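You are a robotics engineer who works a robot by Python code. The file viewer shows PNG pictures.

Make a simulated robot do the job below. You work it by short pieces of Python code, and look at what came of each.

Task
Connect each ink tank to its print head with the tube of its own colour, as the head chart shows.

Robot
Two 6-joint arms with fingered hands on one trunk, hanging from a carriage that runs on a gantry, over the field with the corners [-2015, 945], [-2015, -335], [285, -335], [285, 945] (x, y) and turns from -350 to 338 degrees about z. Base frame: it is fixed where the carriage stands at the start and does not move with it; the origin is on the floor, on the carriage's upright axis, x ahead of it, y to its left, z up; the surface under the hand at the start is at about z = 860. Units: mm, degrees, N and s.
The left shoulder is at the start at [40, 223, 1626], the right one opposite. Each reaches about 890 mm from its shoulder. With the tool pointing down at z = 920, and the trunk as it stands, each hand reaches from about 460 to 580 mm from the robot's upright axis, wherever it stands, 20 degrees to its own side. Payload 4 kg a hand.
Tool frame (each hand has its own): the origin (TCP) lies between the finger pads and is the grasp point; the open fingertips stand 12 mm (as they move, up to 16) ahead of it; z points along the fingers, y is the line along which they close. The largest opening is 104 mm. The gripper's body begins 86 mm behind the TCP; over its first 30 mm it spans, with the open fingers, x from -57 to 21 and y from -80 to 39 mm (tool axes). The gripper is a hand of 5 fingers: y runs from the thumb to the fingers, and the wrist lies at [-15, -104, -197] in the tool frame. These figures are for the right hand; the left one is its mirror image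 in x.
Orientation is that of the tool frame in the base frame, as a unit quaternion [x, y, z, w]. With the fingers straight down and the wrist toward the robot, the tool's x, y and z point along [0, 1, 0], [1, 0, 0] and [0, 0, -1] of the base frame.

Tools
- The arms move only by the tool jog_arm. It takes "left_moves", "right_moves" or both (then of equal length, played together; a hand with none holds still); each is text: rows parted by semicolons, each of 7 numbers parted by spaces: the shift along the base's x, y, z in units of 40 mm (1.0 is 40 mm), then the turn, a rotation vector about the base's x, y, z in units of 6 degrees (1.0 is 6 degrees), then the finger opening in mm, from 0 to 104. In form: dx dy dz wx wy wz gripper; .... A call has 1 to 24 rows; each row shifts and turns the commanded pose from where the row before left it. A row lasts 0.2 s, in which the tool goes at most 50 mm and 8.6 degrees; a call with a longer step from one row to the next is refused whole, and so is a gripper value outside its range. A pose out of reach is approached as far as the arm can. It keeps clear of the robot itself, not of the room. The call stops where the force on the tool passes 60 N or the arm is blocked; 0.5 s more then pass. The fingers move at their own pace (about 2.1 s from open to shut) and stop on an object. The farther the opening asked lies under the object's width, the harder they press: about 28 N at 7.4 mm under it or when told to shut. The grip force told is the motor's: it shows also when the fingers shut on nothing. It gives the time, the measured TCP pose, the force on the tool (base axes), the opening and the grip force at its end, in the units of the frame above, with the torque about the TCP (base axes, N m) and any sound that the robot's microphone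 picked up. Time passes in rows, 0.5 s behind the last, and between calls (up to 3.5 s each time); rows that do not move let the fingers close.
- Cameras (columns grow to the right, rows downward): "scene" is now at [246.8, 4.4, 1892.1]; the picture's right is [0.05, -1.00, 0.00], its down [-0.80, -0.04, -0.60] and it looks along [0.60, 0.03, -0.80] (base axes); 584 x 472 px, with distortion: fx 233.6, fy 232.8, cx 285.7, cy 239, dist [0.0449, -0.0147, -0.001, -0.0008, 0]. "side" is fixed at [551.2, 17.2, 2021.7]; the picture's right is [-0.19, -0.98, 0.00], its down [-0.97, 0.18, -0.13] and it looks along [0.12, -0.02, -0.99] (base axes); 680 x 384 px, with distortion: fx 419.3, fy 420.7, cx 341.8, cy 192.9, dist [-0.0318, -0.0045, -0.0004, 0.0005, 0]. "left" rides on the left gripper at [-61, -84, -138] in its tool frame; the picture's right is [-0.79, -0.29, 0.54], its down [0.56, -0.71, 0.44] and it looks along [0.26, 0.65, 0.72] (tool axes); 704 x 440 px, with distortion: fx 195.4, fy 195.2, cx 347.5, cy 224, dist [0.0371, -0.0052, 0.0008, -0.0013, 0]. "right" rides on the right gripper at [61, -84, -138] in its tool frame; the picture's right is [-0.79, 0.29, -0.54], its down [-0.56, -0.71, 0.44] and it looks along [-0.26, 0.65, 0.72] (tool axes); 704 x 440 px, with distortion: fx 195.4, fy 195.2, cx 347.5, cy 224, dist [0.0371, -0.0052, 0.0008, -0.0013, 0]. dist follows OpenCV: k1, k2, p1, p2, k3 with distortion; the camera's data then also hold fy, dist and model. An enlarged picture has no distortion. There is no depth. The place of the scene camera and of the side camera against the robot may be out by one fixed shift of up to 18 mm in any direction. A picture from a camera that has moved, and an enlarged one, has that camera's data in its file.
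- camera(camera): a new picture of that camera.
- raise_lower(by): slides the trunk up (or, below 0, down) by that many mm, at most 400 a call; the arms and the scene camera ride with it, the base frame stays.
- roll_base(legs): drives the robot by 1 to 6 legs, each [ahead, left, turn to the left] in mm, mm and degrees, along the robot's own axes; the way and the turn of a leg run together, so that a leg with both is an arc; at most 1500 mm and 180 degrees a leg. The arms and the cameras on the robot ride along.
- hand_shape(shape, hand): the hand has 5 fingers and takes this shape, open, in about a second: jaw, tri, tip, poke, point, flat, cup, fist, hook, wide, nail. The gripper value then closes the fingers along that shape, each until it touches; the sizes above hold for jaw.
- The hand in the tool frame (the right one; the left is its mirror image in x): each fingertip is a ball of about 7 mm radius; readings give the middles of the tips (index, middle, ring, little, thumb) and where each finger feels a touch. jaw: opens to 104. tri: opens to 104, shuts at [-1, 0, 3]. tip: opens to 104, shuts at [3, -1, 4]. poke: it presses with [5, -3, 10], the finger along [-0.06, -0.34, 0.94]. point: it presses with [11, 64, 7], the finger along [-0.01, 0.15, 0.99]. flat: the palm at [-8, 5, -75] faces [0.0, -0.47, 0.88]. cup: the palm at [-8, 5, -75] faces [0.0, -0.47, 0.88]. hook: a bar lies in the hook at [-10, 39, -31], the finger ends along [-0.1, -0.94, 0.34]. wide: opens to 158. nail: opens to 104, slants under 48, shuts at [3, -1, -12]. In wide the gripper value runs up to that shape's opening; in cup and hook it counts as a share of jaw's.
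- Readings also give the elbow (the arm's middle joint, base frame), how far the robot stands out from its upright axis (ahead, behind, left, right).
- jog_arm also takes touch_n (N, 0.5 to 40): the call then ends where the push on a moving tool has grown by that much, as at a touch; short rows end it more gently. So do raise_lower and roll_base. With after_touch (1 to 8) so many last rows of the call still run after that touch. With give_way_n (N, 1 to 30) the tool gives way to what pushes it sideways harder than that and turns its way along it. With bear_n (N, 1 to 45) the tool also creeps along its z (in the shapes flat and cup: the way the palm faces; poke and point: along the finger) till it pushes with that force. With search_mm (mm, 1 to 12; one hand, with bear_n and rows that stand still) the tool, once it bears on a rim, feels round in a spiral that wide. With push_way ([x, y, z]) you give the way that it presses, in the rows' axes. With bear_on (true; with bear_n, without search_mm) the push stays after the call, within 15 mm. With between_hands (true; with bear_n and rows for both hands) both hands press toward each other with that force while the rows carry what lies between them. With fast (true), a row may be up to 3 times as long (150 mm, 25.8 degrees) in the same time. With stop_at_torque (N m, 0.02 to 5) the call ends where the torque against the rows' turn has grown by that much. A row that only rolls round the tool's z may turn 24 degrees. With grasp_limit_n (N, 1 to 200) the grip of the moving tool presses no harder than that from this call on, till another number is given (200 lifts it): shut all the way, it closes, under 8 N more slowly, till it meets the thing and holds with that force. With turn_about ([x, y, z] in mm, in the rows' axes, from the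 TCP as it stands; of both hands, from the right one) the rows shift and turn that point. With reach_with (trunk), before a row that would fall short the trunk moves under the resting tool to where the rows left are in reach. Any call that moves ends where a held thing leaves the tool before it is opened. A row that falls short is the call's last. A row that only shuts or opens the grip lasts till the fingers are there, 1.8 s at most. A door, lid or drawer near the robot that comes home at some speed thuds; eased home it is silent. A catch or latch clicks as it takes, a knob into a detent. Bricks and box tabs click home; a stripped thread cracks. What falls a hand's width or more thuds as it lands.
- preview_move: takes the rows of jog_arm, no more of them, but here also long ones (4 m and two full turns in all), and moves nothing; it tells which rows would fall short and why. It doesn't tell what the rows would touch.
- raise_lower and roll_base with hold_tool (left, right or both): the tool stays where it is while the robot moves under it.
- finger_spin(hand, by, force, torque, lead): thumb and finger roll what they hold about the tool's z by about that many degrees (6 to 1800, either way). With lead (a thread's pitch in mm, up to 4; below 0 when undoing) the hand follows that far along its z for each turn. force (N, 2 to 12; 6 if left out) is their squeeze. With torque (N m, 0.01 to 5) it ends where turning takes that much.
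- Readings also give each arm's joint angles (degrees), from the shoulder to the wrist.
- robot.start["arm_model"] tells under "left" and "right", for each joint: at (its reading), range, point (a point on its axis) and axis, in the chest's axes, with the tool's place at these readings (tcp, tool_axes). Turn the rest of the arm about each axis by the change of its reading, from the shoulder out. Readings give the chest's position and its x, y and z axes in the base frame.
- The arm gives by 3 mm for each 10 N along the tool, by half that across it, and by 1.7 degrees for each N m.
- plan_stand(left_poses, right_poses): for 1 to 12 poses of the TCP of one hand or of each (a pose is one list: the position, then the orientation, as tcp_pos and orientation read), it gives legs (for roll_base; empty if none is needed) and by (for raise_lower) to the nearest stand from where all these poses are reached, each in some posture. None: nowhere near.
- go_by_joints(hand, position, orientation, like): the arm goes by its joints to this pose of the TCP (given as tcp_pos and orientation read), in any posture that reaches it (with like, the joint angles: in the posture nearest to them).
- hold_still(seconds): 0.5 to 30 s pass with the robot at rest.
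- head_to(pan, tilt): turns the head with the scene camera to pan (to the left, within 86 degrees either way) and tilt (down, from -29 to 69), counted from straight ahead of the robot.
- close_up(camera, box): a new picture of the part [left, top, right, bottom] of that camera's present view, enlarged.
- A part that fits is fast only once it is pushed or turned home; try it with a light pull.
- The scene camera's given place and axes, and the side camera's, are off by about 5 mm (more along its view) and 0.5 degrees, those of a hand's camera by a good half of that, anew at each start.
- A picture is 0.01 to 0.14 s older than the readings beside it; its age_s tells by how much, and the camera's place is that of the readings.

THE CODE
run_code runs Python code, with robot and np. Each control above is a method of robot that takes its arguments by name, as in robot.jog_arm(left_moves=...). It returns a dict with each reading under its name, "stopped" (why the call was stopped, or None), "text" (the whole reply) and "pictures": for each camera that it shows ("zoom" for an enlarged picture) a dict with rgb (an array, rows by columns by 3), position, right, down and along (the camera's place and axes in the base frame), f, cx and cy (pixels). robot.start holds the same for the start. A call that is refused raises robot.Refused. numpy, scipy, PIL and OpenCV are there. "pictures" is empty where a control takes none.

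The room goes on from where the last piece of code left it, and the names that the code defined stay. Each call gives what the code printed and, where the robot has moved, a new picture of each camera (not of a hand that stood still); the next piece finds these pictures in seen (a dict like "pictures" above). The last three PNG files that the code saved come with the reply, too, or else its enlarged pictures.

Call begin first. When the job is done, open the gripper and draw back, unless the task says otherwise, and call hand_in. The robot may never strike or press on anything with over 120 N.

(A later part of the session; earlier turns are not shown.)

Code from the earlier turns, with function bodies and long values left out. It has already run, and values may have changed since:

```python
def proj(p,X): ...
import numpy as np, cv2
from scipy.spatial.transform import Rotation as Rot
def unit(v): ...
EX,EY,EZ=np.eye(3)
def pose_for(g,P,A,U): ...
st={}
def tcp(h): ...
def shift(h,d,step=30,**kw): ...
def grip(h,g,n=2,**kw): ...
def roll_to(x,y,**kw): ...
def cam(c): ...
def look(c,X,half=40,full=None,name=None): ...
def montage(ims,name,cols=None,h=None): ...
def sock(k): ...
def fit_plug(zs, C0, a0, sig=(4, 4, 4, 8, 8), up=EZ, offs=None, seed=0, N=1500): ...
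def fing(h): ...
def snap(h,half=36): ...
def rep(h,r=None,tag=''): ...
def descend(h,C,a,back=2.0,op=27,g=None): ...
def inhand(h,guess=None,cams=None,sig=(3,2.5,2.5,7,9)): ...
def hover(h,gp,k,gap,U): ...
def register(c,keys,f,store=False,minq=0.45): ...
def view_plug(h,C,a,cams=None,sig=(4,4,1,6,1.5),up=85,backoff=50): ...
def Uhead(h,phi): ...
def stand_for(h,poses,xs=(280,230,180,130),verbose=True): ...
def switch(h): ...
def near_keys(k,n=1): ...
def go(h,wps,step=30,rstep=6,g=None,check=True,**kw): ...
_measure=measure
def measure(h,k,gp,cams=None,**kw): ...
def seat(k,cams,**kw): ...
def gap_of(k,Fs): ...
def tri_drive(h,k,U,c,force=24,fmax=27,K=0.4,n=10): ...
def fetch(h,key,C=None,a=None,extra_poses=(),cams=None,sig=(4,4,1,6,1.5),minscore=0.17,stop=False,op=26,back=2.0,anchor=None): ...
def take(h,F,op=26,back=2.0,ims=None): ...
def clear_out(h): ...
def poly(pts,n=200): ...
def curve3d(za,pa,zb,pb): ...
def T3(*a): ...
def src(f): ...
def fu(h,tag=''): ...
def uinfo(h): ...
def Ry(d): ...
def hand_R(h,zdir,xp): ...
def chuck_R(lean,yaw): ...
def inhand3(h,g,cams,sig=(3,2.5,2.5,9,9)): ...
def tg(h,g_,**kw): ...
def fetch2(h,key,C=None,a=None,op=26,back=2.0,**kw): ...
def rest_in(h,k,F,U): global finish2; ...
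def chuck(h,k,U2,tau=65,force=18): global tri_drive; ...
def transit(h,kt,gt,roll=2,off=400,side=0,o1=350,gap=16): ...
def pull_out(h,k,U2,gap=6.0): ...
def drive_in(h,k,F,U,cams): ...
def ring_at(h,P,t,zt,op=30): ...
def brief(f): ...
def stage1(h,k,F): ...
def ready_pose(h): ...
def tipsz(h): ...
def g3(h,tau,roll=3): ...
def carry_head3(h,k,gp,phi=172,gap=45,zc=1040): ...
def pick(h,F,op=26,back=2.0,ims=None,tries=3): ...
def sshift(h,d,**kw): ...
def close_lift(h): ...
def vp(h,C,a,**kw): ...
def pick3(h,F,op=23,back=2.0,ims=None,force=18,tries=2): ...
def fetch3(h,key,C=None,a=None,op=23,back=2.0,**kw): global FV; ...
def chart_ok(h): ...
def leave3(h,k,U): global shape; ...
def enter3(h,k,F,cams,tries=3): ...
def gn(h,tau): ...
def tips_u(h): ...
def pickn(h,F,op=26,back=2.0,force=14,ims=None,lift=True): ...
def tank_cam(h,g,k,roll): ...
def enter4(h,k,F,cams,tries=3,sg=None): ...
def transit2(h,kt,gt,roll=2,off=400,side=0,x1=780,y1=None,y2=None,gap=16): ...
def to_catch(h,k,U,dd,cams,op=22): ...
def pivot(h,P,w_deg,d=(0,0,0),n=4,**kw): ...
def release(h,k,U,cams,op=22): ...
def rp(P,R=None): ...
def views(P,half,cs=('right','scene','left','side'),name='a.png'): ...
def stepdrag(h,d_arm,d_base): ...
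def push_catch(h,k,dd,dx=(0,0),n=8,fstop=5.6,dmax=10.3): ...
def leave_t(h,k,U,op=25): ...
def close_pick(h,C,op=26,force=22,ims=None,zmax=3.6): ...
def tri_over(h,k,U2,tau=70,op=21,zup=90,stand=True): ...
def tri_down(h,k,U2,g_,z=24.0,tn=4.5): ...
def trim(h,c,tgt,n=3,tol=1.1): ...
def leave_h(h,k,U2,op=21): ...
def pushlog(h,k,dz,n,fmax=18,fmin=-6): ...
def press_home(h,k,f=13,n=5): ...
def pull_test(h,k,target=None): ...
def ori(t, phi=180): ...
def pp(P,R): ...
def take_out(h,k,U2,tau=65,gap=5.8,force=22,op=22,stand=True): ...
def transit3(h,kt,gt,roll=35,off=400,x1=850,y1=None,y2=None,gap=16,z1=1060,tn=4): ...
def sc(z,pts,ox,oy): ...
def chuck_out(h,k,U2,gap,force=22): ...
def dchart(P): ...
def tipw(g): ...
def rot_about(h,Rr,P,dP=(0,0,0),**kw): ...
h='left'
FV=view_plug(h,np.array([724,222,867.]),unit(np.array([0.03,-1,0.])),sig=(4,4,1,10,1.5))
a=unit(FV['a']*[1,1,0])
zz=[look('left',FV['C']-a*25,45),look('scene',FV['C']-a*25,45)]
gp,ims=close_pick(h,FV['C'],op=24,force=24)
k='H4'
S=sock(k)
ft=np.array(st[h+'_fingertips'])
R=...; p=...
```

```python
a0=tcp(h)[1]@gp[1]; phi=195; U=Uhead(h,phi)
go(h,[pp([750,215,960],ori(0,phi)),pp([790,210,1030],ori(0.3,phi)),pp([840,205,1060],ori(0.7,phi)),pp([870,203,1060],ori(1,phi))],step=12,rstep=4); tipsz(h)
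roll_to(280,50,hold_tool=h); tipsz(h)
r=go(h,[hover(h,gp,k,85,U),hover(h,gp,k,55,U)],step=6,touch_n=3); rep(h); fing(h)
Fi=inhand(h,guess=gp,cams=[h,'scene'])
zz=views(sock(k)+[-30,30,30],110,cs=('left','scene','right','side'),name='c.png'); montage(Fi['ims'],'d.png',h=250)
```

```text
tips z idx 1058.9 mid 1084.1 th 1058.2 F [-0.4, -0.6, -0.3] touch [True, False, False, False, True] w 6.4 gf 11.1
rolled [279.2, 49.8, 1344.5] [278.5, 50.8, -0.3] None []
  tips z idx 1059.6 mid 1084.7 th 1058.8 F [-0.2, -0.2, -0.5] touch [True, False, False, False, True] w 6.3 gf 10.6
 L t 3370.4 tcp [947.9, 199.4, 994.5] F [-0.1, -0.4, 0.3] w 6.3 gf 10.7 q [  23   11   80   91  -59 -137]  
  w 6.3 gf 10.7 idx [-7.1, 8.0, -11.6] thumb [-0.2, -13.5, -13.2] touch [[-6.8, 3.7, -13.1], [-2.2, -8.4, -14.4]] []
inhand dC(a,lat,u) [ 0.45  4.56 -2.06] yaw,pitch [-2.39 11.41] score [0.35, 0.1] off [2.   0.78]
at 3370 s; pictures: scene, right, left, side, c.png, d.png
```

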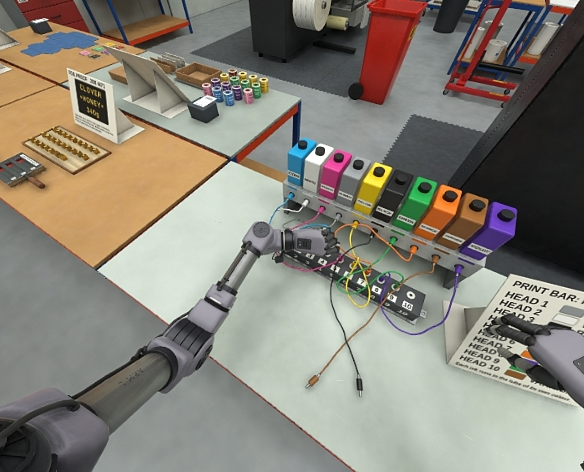

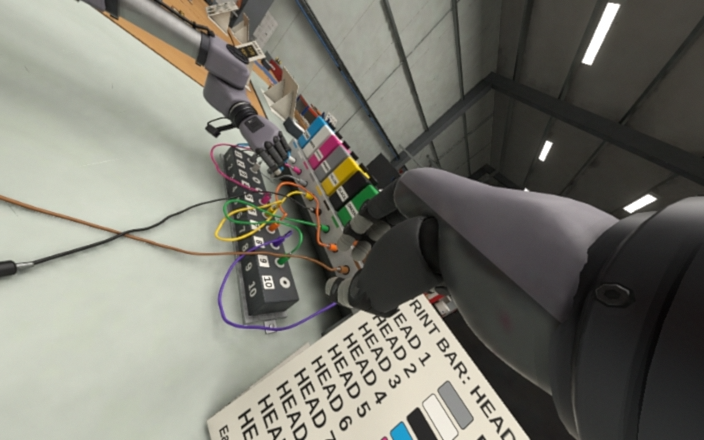

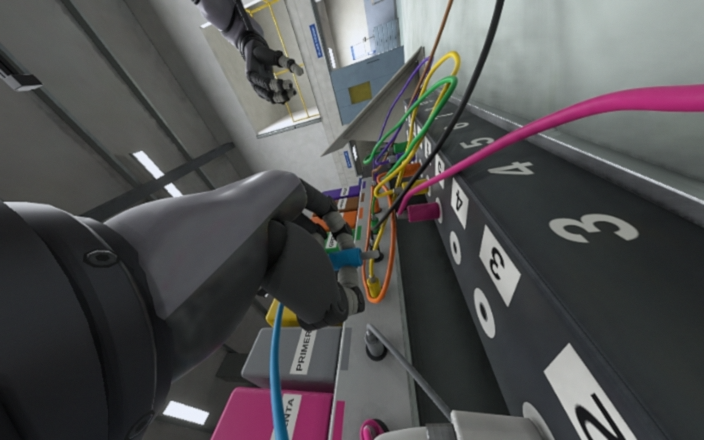

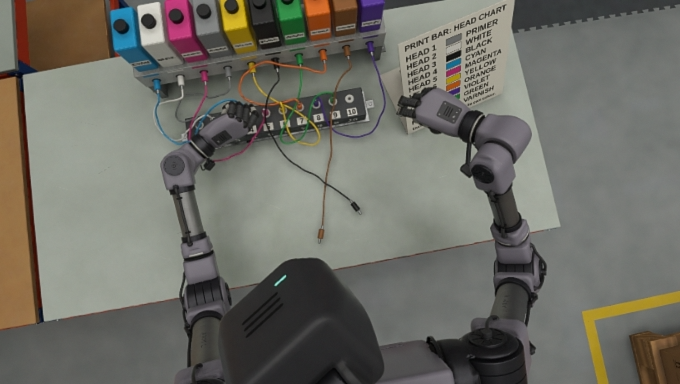

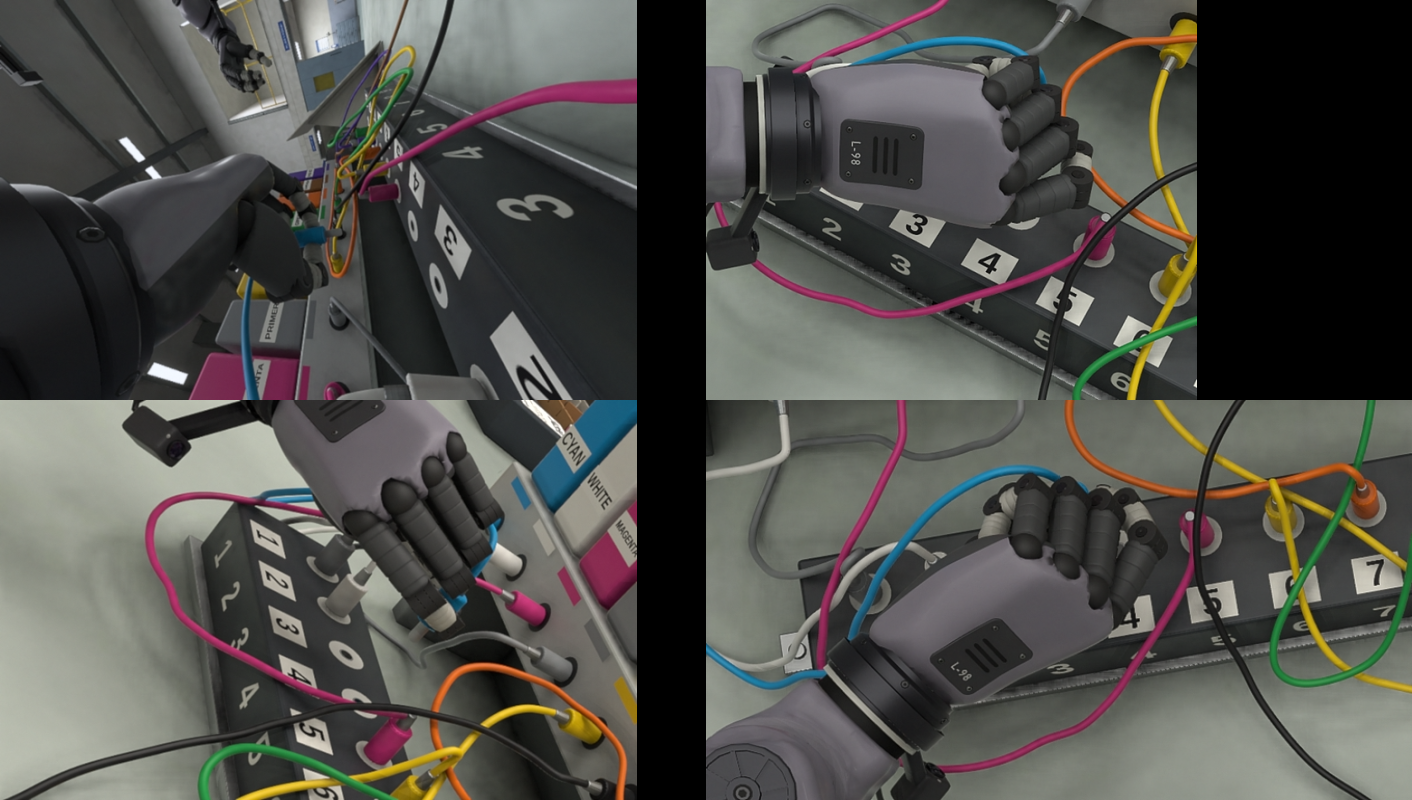

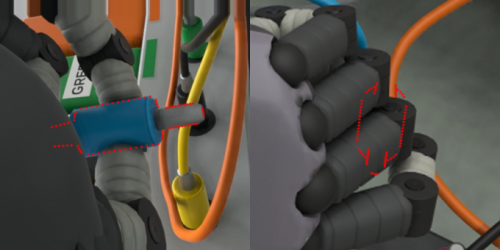

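```python
r=go(h,[hover(h,gp,k,28,U)],step=4,touch_n=3); rep(h); fing(h)
shift('right',[-60,0,-90],step=20); rep('right')
zz=views(sock(k)+[0,0,30],45,cs=('left','right','scene','side'),name='c.png')
```

```text
L t 3372.2 tcp [945.0, 197.9, 969.8] F [0.9, -0.2, -0.2] w 6.3 gf 10.9 q [  23   11   76   93  -58 -142]  
  w 6.3 gf 10.9 idx [-7.1, 8.0, -11.6] thumb [-0.2, -13.5, -13.2] touch [[-6.5, 4.5, -12.4], [-1.9, -8.7, -15.4]] []
 R t 3374.0 tcp [738.8, -180.0, 1028.9] F [0.6, -0.5, -0.1] w 24.2 gf 0.0 q [ -6  37 130  66 -56 -35]
at 3374 s; pictures: scene, right, left, side, c.png
```

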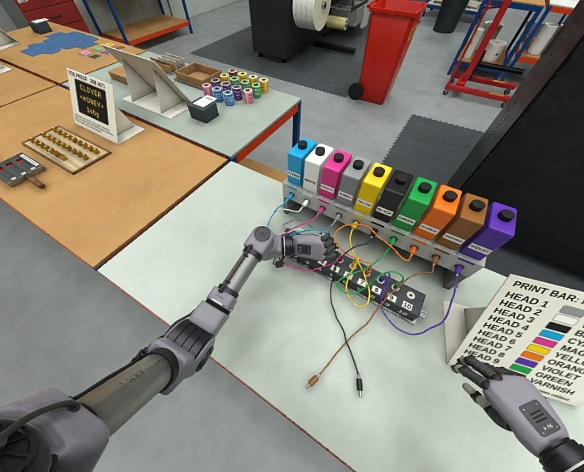

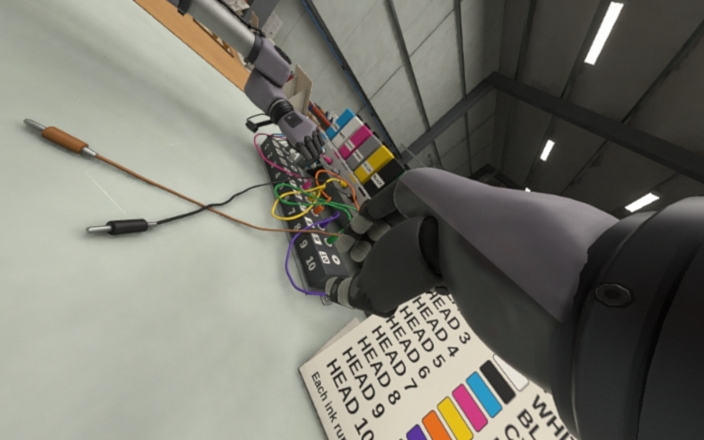

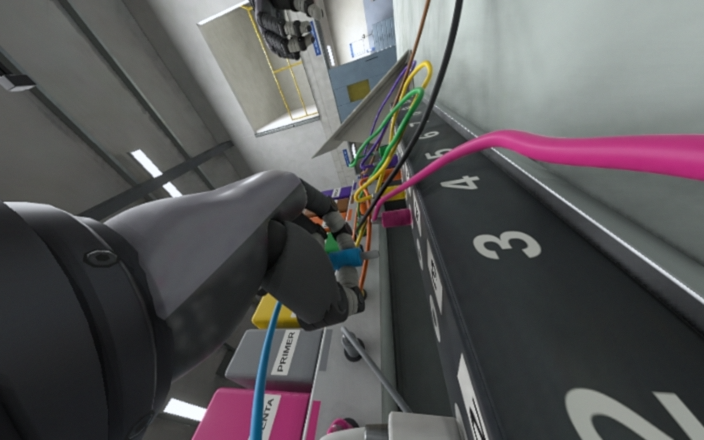

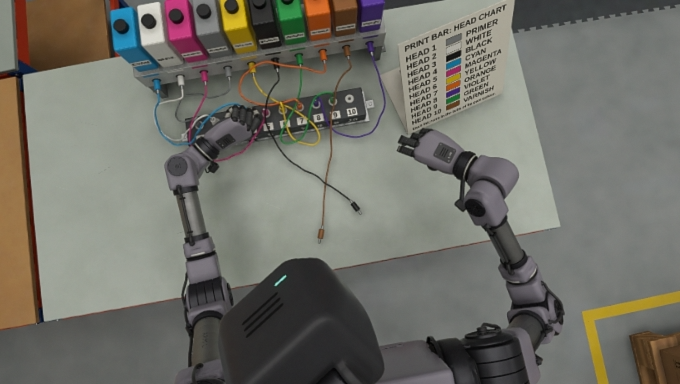

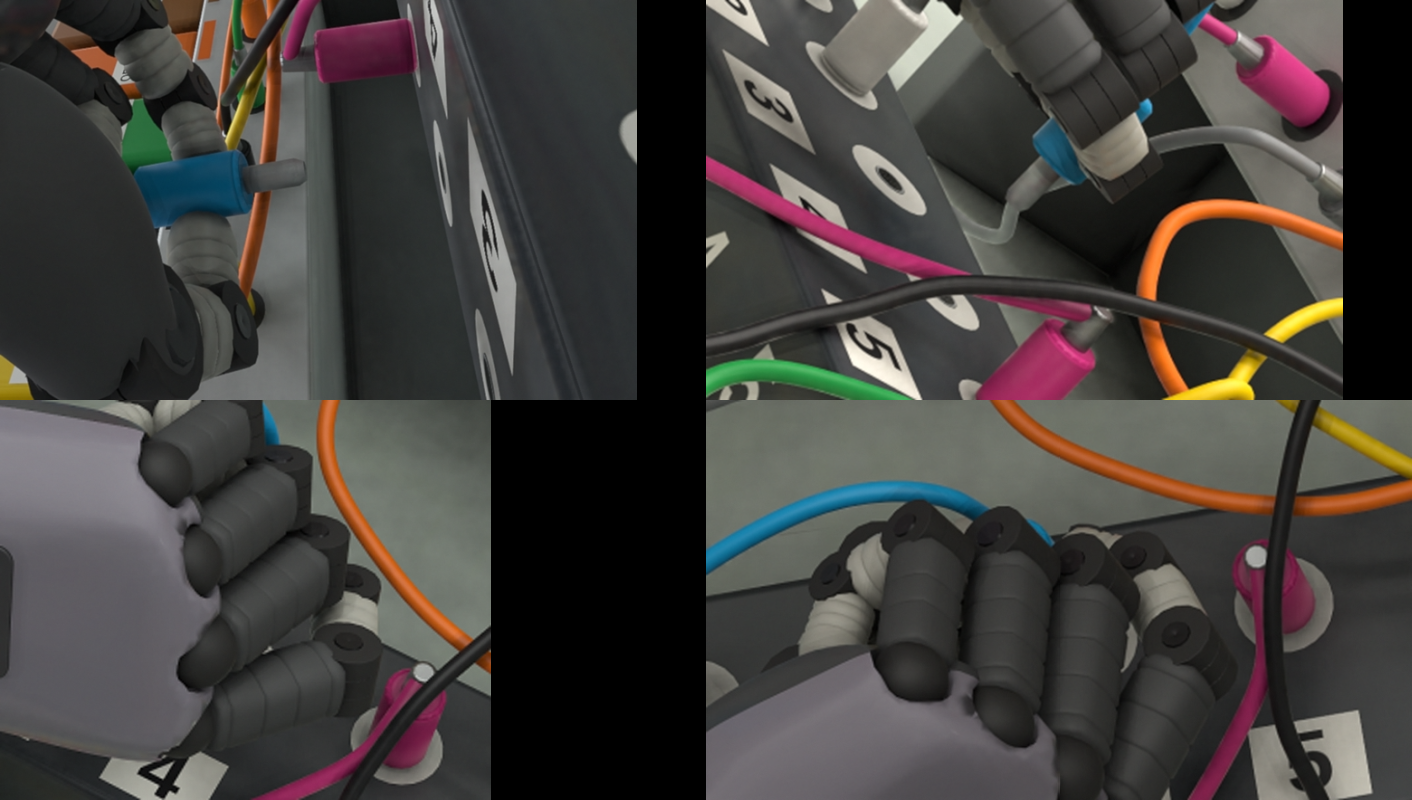

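```python
shift('right',[30,0,85],step=20); rep('right')
cams=[h,'right']
F=measure(h,k,gp,cams=cams,sig=(2,1.3,1.2,3,8)); 
z1=look('right',sock(k)+[0,0,20],35)
montage(F['ims']+[z1['rgb']],'c.png',3,h=360)
```

```text
R t 3375.4 tcp [769.0, -179.3, 1114.3] F [-0.6, -0.5, 0.9] w 24.2 gf 0.0 q [  8  38 132  68 -65 -24]  
[('left', [1.6, 1.3, 0.6], ['H4', 'H3']), ('right', [0.7, -1.0, -0.7], ['H4', 'H3', 'H10'])]
meas lat [-3.77 -1.54  0.  ] gap 29.1 axis [-0.06 -0.04 -1.  ] ang 4.1 score [0.4, 0.27] | inhand [-0.89  1.02  2.2 ] [-4.06 15.58]
at 3375 s; pictures: scene, right, side, c.png
```

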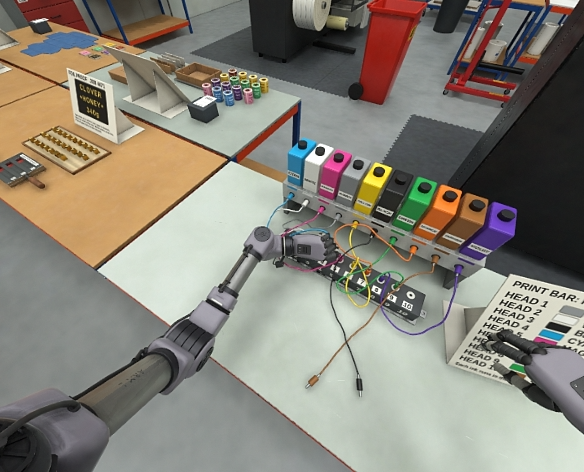

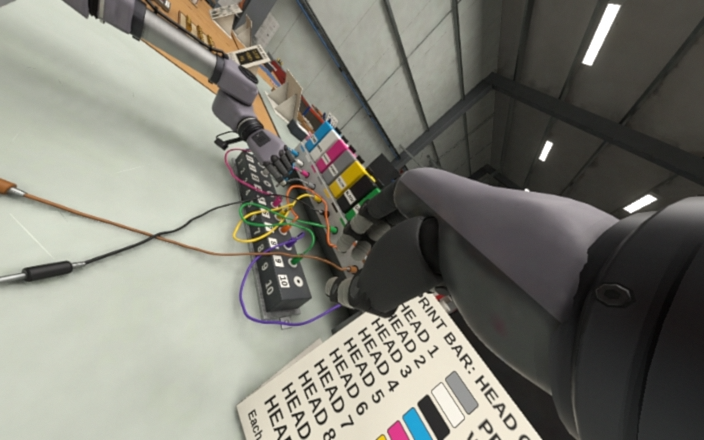

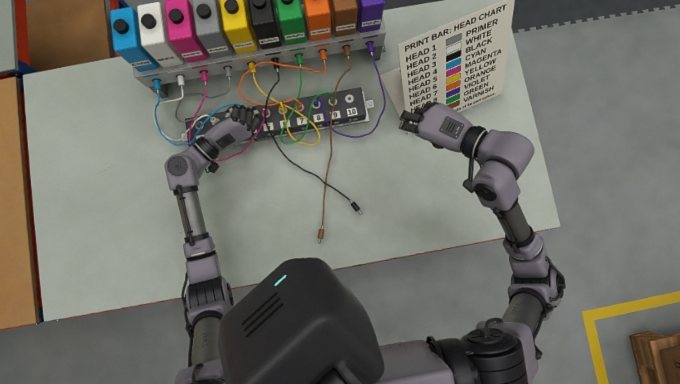

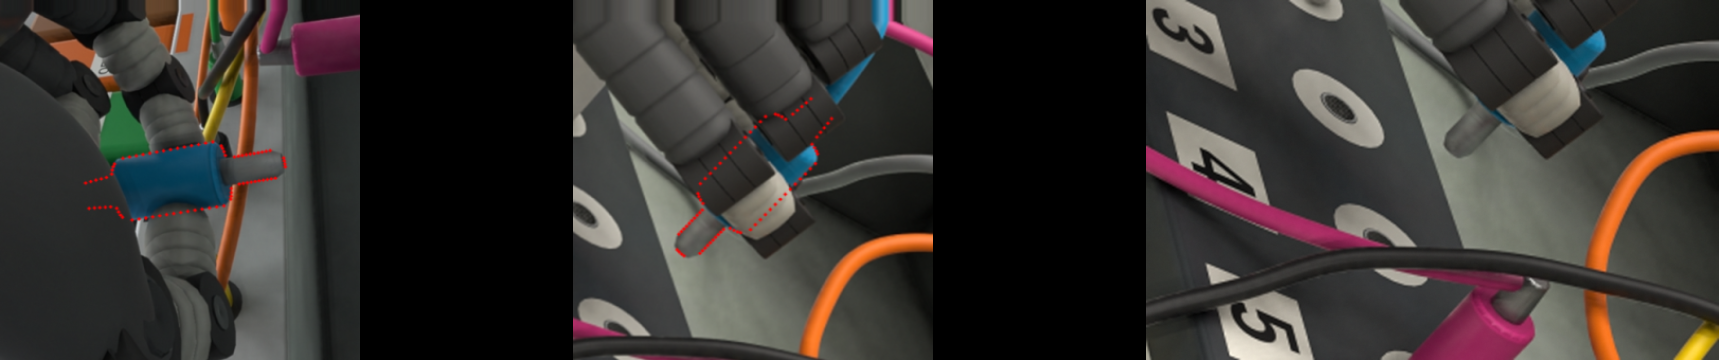

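```python
def align_part(h,k,F,gap,**kw):
    # correct only the tilt across the pinch axis
    p,R=tcp(h); W=(R@np.array(st[h+'_fingertips']).T).T+p; n=unit((W[0]-W[4])*[1,1,0])
    w=np.cross(F['a'],-EZ); w=w-(w@n)*n
    t=tipw(F['g']); d=-F['lat']+[0,0,gap-F['gap']]
    return rot_about(h,Rot.from_rotvec(w).as_matrix(),t,dP=d,step=3,rstep=2,**kw)
r=align_part(h,k,F,13,touch_n=3); rep(h); fing(h)
F=measure(h,k,F['g'],cams=cams,sig=(1.5,1,1,2,4)); 
z1=look('right',sock(k)+[0,0,20],35)
montage(F['ims']+[z1['rgb']],'c.png',3,h=360)
p,R=tcp(h); print('cam',(p+R@[-61,-84,-138]).round())
```

```text
L t 3377.0 tcp [950.0, 198.5, 953.9] F [0.1, 0.4, 0.2] w 6.3 gf 10.5 q [  24   10   72   92  -58 -146]  
  w 6.3 gf 10.5 idx [-7.1, 8.0, -11.6] thumb [-0.2, -13.5, -13.2] touch [[-5.8, 3.5, -13.5], [-2.6, -8.7, -15.3]] []
[('left', [0.0, 0.0, 0.0], []), ('right', [0.6, -0.9, -0.7], ['H4', 'H3', 'H10'])]
meas lat [-0.63 -0.44  0.  ] gap 12.3 axis [-0.07  0.03 -1.  ] ang 4.3 score [0.37, 0.14] | inhand [-0.64  1.25  2.28] [-4.79 17.38]
cam [824. 309. 913.]
at 3377 s; pictures: scene, left, side, c.png
```

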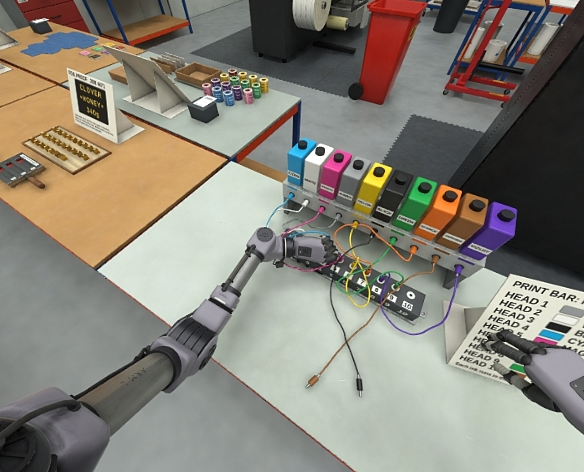

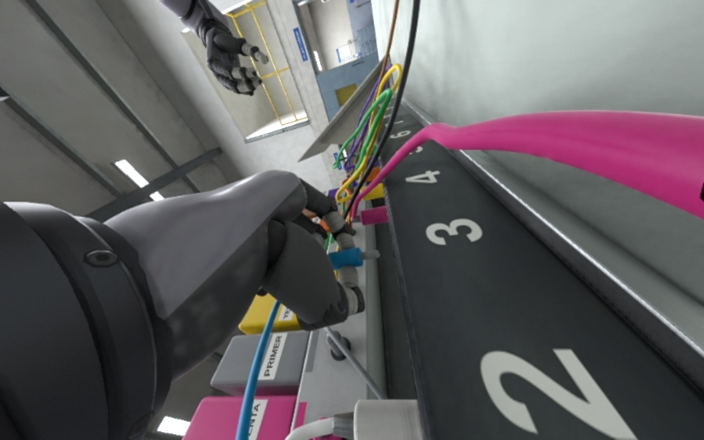

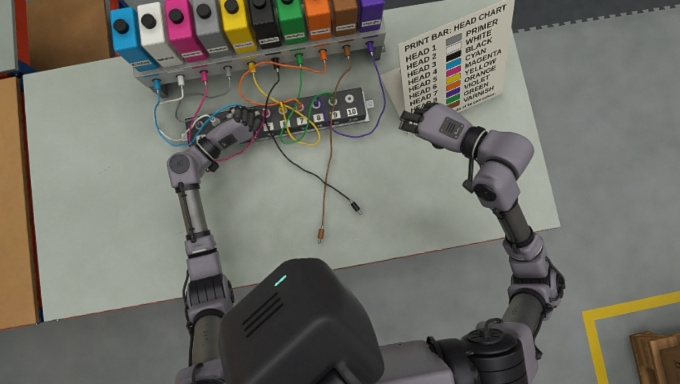

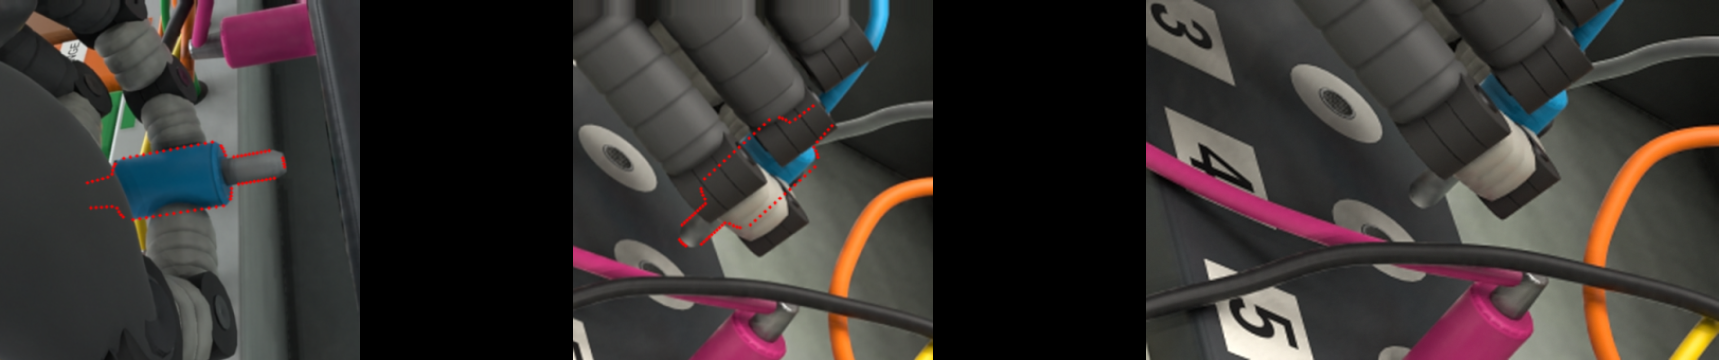

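```python
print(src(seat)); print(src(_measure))
Fr=seat('H5',['right']); Fl=seat('H5',['left']); Fb=seat('H5',['right','side'])
print(Fr['C']-sock('H5'),Fl['C']-sock('H5'),Fb['C']-sock('H5'))
montage(Fr['ims']+Fl['ims']+Fb['ims'],'c.png',4,h=300)
```

```text
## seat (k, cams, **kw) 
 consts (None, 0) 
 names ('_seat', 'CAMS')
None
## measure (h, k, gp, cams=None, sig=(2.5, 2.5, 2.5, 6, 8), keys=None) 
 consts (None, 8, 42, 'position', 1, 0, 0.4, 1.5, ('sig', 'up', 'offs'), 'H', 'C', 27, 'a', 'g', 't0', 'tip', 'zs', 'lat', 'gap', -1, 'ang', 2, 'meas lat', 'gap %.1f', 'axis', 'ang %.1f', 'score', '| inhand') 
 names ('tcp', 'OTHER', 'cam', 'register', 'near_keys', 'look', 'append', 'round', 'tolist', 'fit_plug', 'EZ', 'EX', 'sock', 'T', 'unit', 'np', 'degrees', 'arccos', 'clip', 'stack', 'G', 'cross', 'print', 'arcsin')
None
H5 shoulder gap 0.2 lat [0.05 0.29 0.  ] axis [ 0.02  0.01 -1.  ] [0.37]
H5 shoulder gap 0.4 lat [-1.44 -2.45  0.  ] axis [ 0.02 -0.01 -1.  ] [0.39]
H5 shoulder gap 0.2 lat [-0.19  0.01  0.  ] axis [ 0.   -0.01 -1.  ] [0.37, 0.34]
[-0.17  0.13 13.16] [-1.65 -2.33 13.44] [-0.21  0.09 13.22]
at 3377 s; pictures: c.png
```

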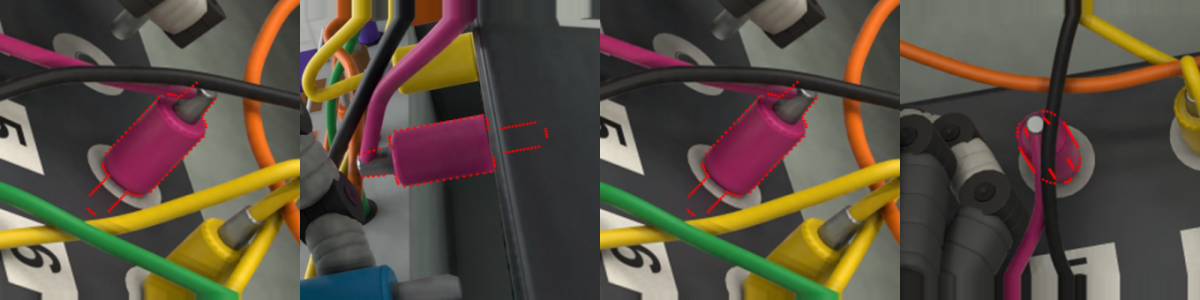

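```python
import dis, inspect
def brief(f):
    out=[]
    for ins in dis.get_instructions(f):
        if ins.opname.startswith(('LOAD_','STORE_')) and ins.opname not in('LOAD_CLOSURE',): out.append(('=' if ins.opname.startswith('STORE') else '')+str(ins.argrepr).replace('NULL + ','').replace(' + NULL','').replace('NULL|self + ','').replace(' + NULL|self','')+('\n' if ins.opname.startswith('STORE') else ''))
        elif ins.opname in('BINARY_OP','COMPARE_OP'): out.append(ins.argrepr)
        elif ins.opname.startswith('CALL'): out.append('()')
        elif ins.opname=='RETURN_VALUE': out.append('RET\n')
    return ' '.join(out)
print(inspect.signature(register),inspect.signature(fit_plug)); print(brief(register)); print(brief(_measure))
```

```text
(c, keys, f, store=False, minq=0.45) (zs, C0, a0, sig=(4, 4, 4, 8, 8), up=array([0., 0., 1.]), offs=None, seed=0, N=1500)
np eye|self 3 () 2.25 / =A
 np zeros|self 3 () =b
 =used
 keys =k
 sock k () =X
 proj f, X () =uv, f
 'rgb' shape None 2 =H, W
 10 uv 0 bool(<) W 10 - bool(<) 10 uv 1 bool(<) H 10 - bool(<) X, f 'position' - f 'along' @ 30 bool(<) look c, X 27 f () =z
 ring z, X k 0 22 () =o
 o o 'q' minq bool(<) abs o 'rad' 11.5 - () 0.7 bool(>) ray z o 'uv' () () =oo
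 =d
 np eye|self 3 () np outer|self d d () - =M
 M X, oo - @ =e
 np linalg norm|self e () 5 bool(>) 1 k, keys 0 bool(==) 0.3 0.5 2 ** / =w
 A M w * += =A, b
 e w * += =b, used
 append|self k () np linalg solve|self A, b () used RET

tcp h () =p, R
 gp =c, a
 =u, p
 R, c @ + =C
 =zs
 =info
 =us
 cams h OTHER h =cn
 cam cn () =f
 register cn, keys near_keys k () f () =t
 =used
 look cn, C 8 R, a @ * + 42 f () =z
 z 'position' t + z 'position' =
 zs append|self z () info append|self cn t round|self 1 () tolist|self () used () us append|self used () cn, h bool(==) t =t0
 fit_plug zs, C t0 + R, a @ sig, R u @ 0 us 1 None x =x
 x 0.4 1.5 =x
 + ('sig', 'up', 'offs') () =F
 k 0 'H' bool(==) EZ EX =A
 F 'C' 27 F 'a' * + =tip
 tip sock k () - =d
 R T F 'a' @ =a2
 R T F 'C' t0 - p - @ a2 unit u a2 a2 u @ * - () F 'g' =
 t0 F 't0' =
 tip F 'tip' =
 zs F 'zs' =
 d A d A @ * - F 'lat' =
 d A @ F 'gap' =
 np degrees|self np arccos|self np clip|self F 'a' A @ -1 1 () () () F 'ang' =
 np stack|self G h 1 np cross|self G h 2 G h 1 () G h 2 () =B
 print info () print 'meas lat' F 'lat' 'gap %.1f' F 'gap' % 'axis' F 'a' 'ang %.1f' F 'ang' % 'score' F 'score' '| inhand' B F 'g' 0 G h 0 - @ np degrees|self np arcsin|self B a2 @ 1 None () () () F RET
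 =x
at 3377 s; pictures: none, as the robot has not moved
```

```python
import io, contextlib
if '_register' not in globals(): _register=register
REFP={}
def register(c,keys,f,store=False,minq=0.45):
    t,used=_register(c,keys,f,store=store,minq=minq)
    if not used and c in REFP and REFP[c]:
        kr,Cr=REFP[c]; REFP[c]=None
        try:
            with contextlib.redirect_stdout(io.StringIO()): Fr=seat(kr,[c])
        finally: REFP[c]=(kr,Cr)
        d=unit(Cr-f['position']); e=Cr-Fr['C']; e=e-(e@d)*d
        if Fr['score'][0]>0.2 and np.linalg.norm(e)<5: return e*0.85,['ref']
    return t,used
REFP['left']=('H5',Fb['C'].copy())
F=measure(h,k,F['g'],cams=cams,sig=(1.5,1,1,2,4))
r=shift(h,-F['lat']+[0,0,7.5-F['gap']],step=1.5,touch_n=3); rep(h)
F=measure(h,k,F['g'],cams=cams,sig=(1.5,1,1,2,4))
z1=look('right',sock(k)+[0,0,10],20)
montage(F['ims']+[z1['rgb']],'c.png',3,h=360)
```

```text
[('left', [1.8, 1.3, -0.1], ['ref']), ('right', [0.6, -0.9, -0.7], ['H4', 'H3', 'H10'])]
meas lat [0.7  1.34 0.  ] gap 11.9 axis [-0.07  0.03 -1.  ] ang 4.2 score [0.36, 0.13] | inhand [-0.52  0.99  2.92] [-4.96 17.31]
 L t 3378.2 tcp [947.0, 197.1, 948.5] F [0.4, 0.8, 0.3] w 6.4 gf 10.6 q [  24   10   72   92  -58 -147]  
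[('left', [1.2, 0.9, 0.2], ['ref']), ('right', [0.6, -1.0, -0.7], ['H4', 'H3', 'H10'])]
meas lat [-4.29  1.87  0.  ] gap 7.2 axis [-0.08  0.03 -1.  ] ang 5.0 score [0.31, 0.11] | inhand [-1.3  -0.97  4.39] [-4.7  18.08]
at 3378 s; pictures: scene, left, side, c.png
```

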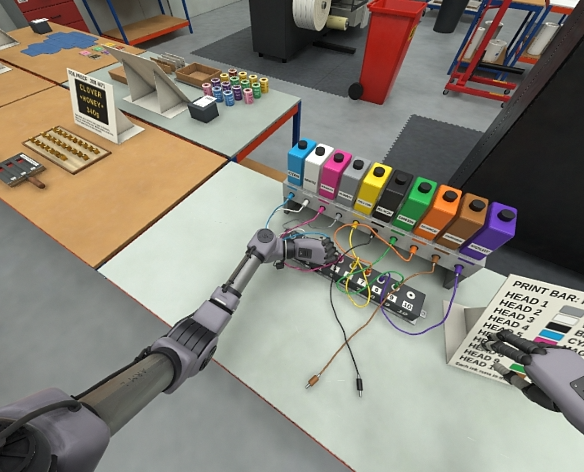

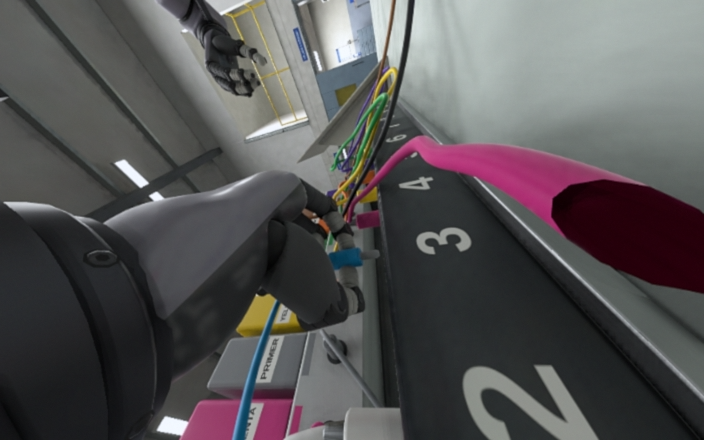

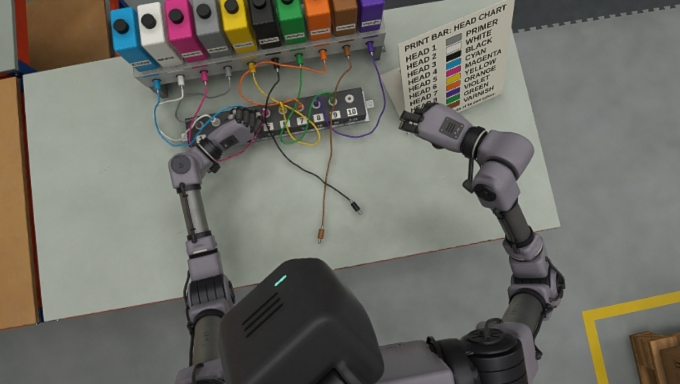

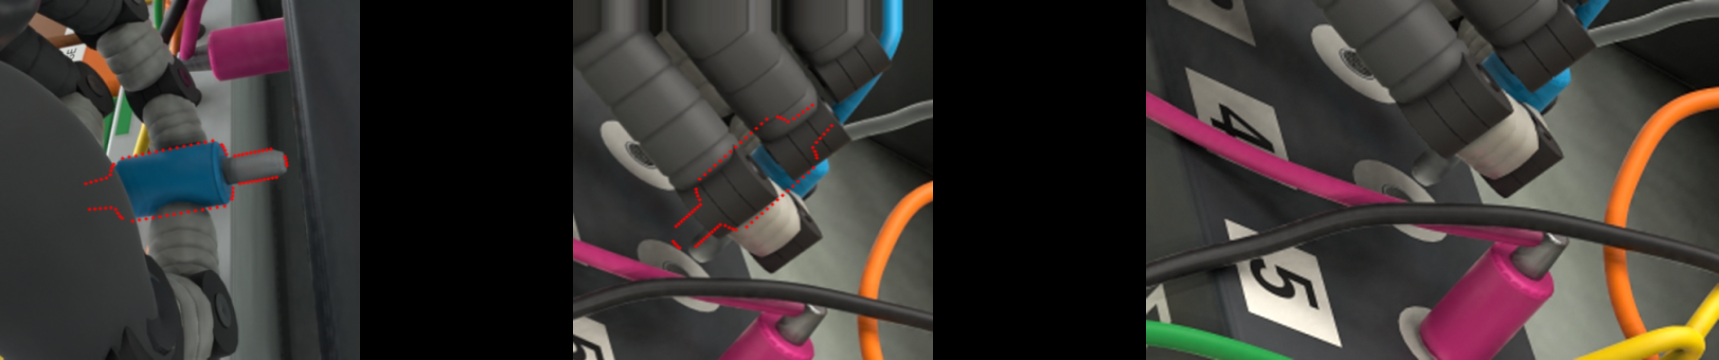

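```python
from PIL import Image, ImageDraw
def cand_view(F,k,cn='right',ds=(-3,0,3,6),half=13,gain=2.0,name='c.png'):
    f=cam(cn); t,used=register(cn,near_keys(k),f)
    z=look(cn,F['tip']+[0,0,2],half,f); z['position']=z['position']+t
    o=F['zs'][0]['position']; d=unit(F['tip']-o); a=F['a']; out=[]
    for s_ in ds:
        im=Image.fromarray(np.clip(z['rgb'].astype(float)*gain,0,255).astype(np.uint8)); dr=ImageDraw.Draw(im)
        T_=F['tip']+d*s_; v=unit(T_-z['position']); n=unit(np.cross(a,v))
        pts=[T_-a*14+n*3,T_-a*2.5+n*3,T_+n*1.7,T_-n*1.7,T_-a*2.5-n*3,T_-a*14-n*3]
        uv=[tuple(proj(z,P)[:2]) for P in pts]; dr.line(uv,fill=(255,0,0),width=1)
        u=proj(z,sock(k))[:2]; dr.ellipse([u[0]-3,u[1]-3,u[0]+3,u[1]+3],outline=(0,255,0))
        dr.text((5,5),'%+.1f lat %s'%(s_,(T_-sock(k)).round(1)),fill=(255,255,0)); out.append(np.array(im))
    montage(out,name,2,h=380); return d
dray=cand_view(F,k,ds=(2,3.5,5,6.5))
```

```text
at 3378 s; pictures: c.png
```

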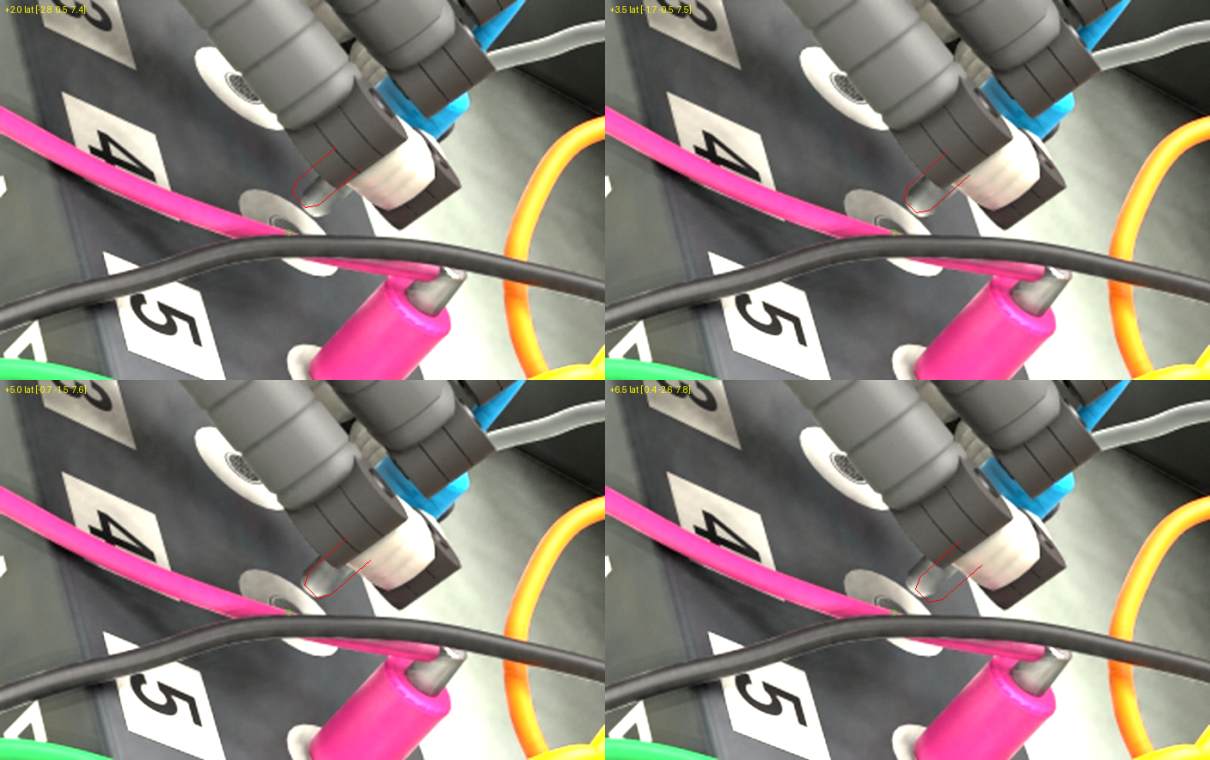

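```python
p,R=tcp(h); g3=(F['g'][0]+R.T@(dray*4.3),F['g'][1],F['g'][2])
r=shift(h,[1.2,1.0,-3],step=1.0,touch_n=3); rep(h)
F=measure(h,k,g3,cams=[h],sig=(1,0.7,0.7,1,1))
dray=cand_view(F,k,ds=(-2.2,-0.7,0.7,2.2))
```

```text
L t 3379.3 tcp [949.4, 197.3, 946.0] F [0.5, -0.1, -0.3] w 7.4 gf 10.9 q [  24   10   71   92  -58 -148]  
[('left', [0.0, 0.0, 0.0], [])]
meas lat [-0.15 -2.3   0.  ] gap 5.4 axis [-0.09  0.02 -1.  ] ang 5.2 score [0.33] | inhand [-1.2   1.39  0.46] [-4.24 18.29]
at 3380 s; pictures: scene, side, c.png
```

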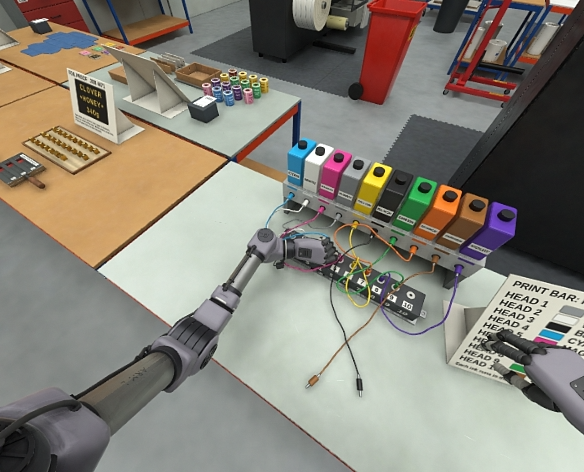

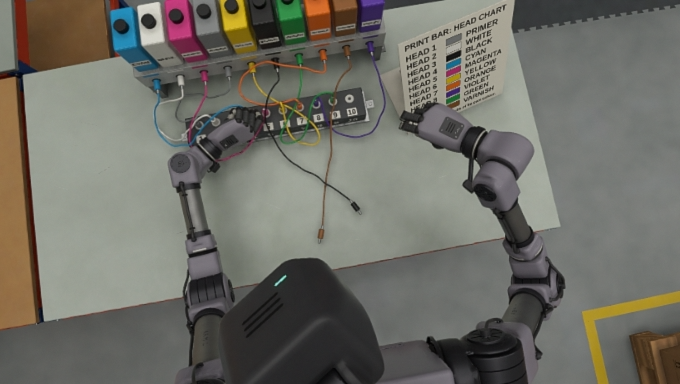

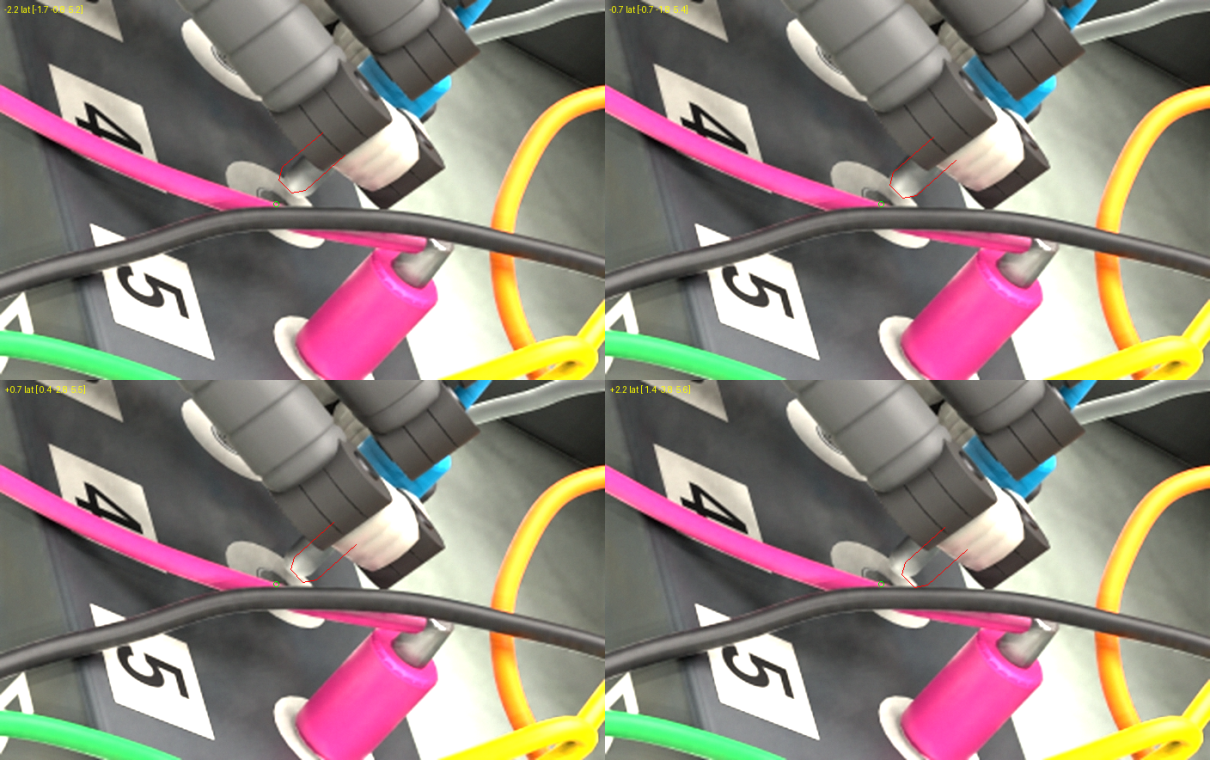

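```python
p0=tcp(h)[0]; g0_=F['gap']
r=shift(h,[-0.2,0.1,-(g0_+4.0)],step=0.8,touch_n=1.8); d=(p0-tcp(h)[0])[2]-g0_; rep(h,tag='entry %.1f'%d); fing(h)
F2=measure(h,k,F['g'],cams=[h],sig=(1,0.7,0.7,1,3))
z1=look('right',sock(k)+[0,0,10],16)
montage(F2['ims']+[np.clip(z1['rgb']*1.8,0,255).astype(np.uint8)],'c.png',2,h=400)
p,R=tcp(h); print('cam',(p+R@[-61,-84,-138]).round(), st[h+'_torque'])
```

```text
entry 2.6 L t 3382.7 tcp [949.8, 196.5, 938.0] F [-0.1, 0.2, 0.7] w 7.5 gf 10.1 q [  25   10   69   93  -59 -150] touch row 12 
  w 7.5 gf 10.1 idx [-7.1, 8.0, -11.6] thumb [-0.7, -14.3, -14.2] touch [[-5.5, 4.7, -13.2], [-2.3, -8.9, -14.3]] []
[('left', [0.0, 0.0, 0.0], [])]
meas lat [ 0.94 -2.53  0.  ] gap -3.4 axis [-0.09  0.02 -1.  ] ang 5.4 score [0.15] | inhand [-0.3   0.56  0.01] [-4.18 18.58]
cam [824. 307. 897.] [0.03, 0.02, -0.02]
at 3383 s; pictures: scene, left, side, c.png
```

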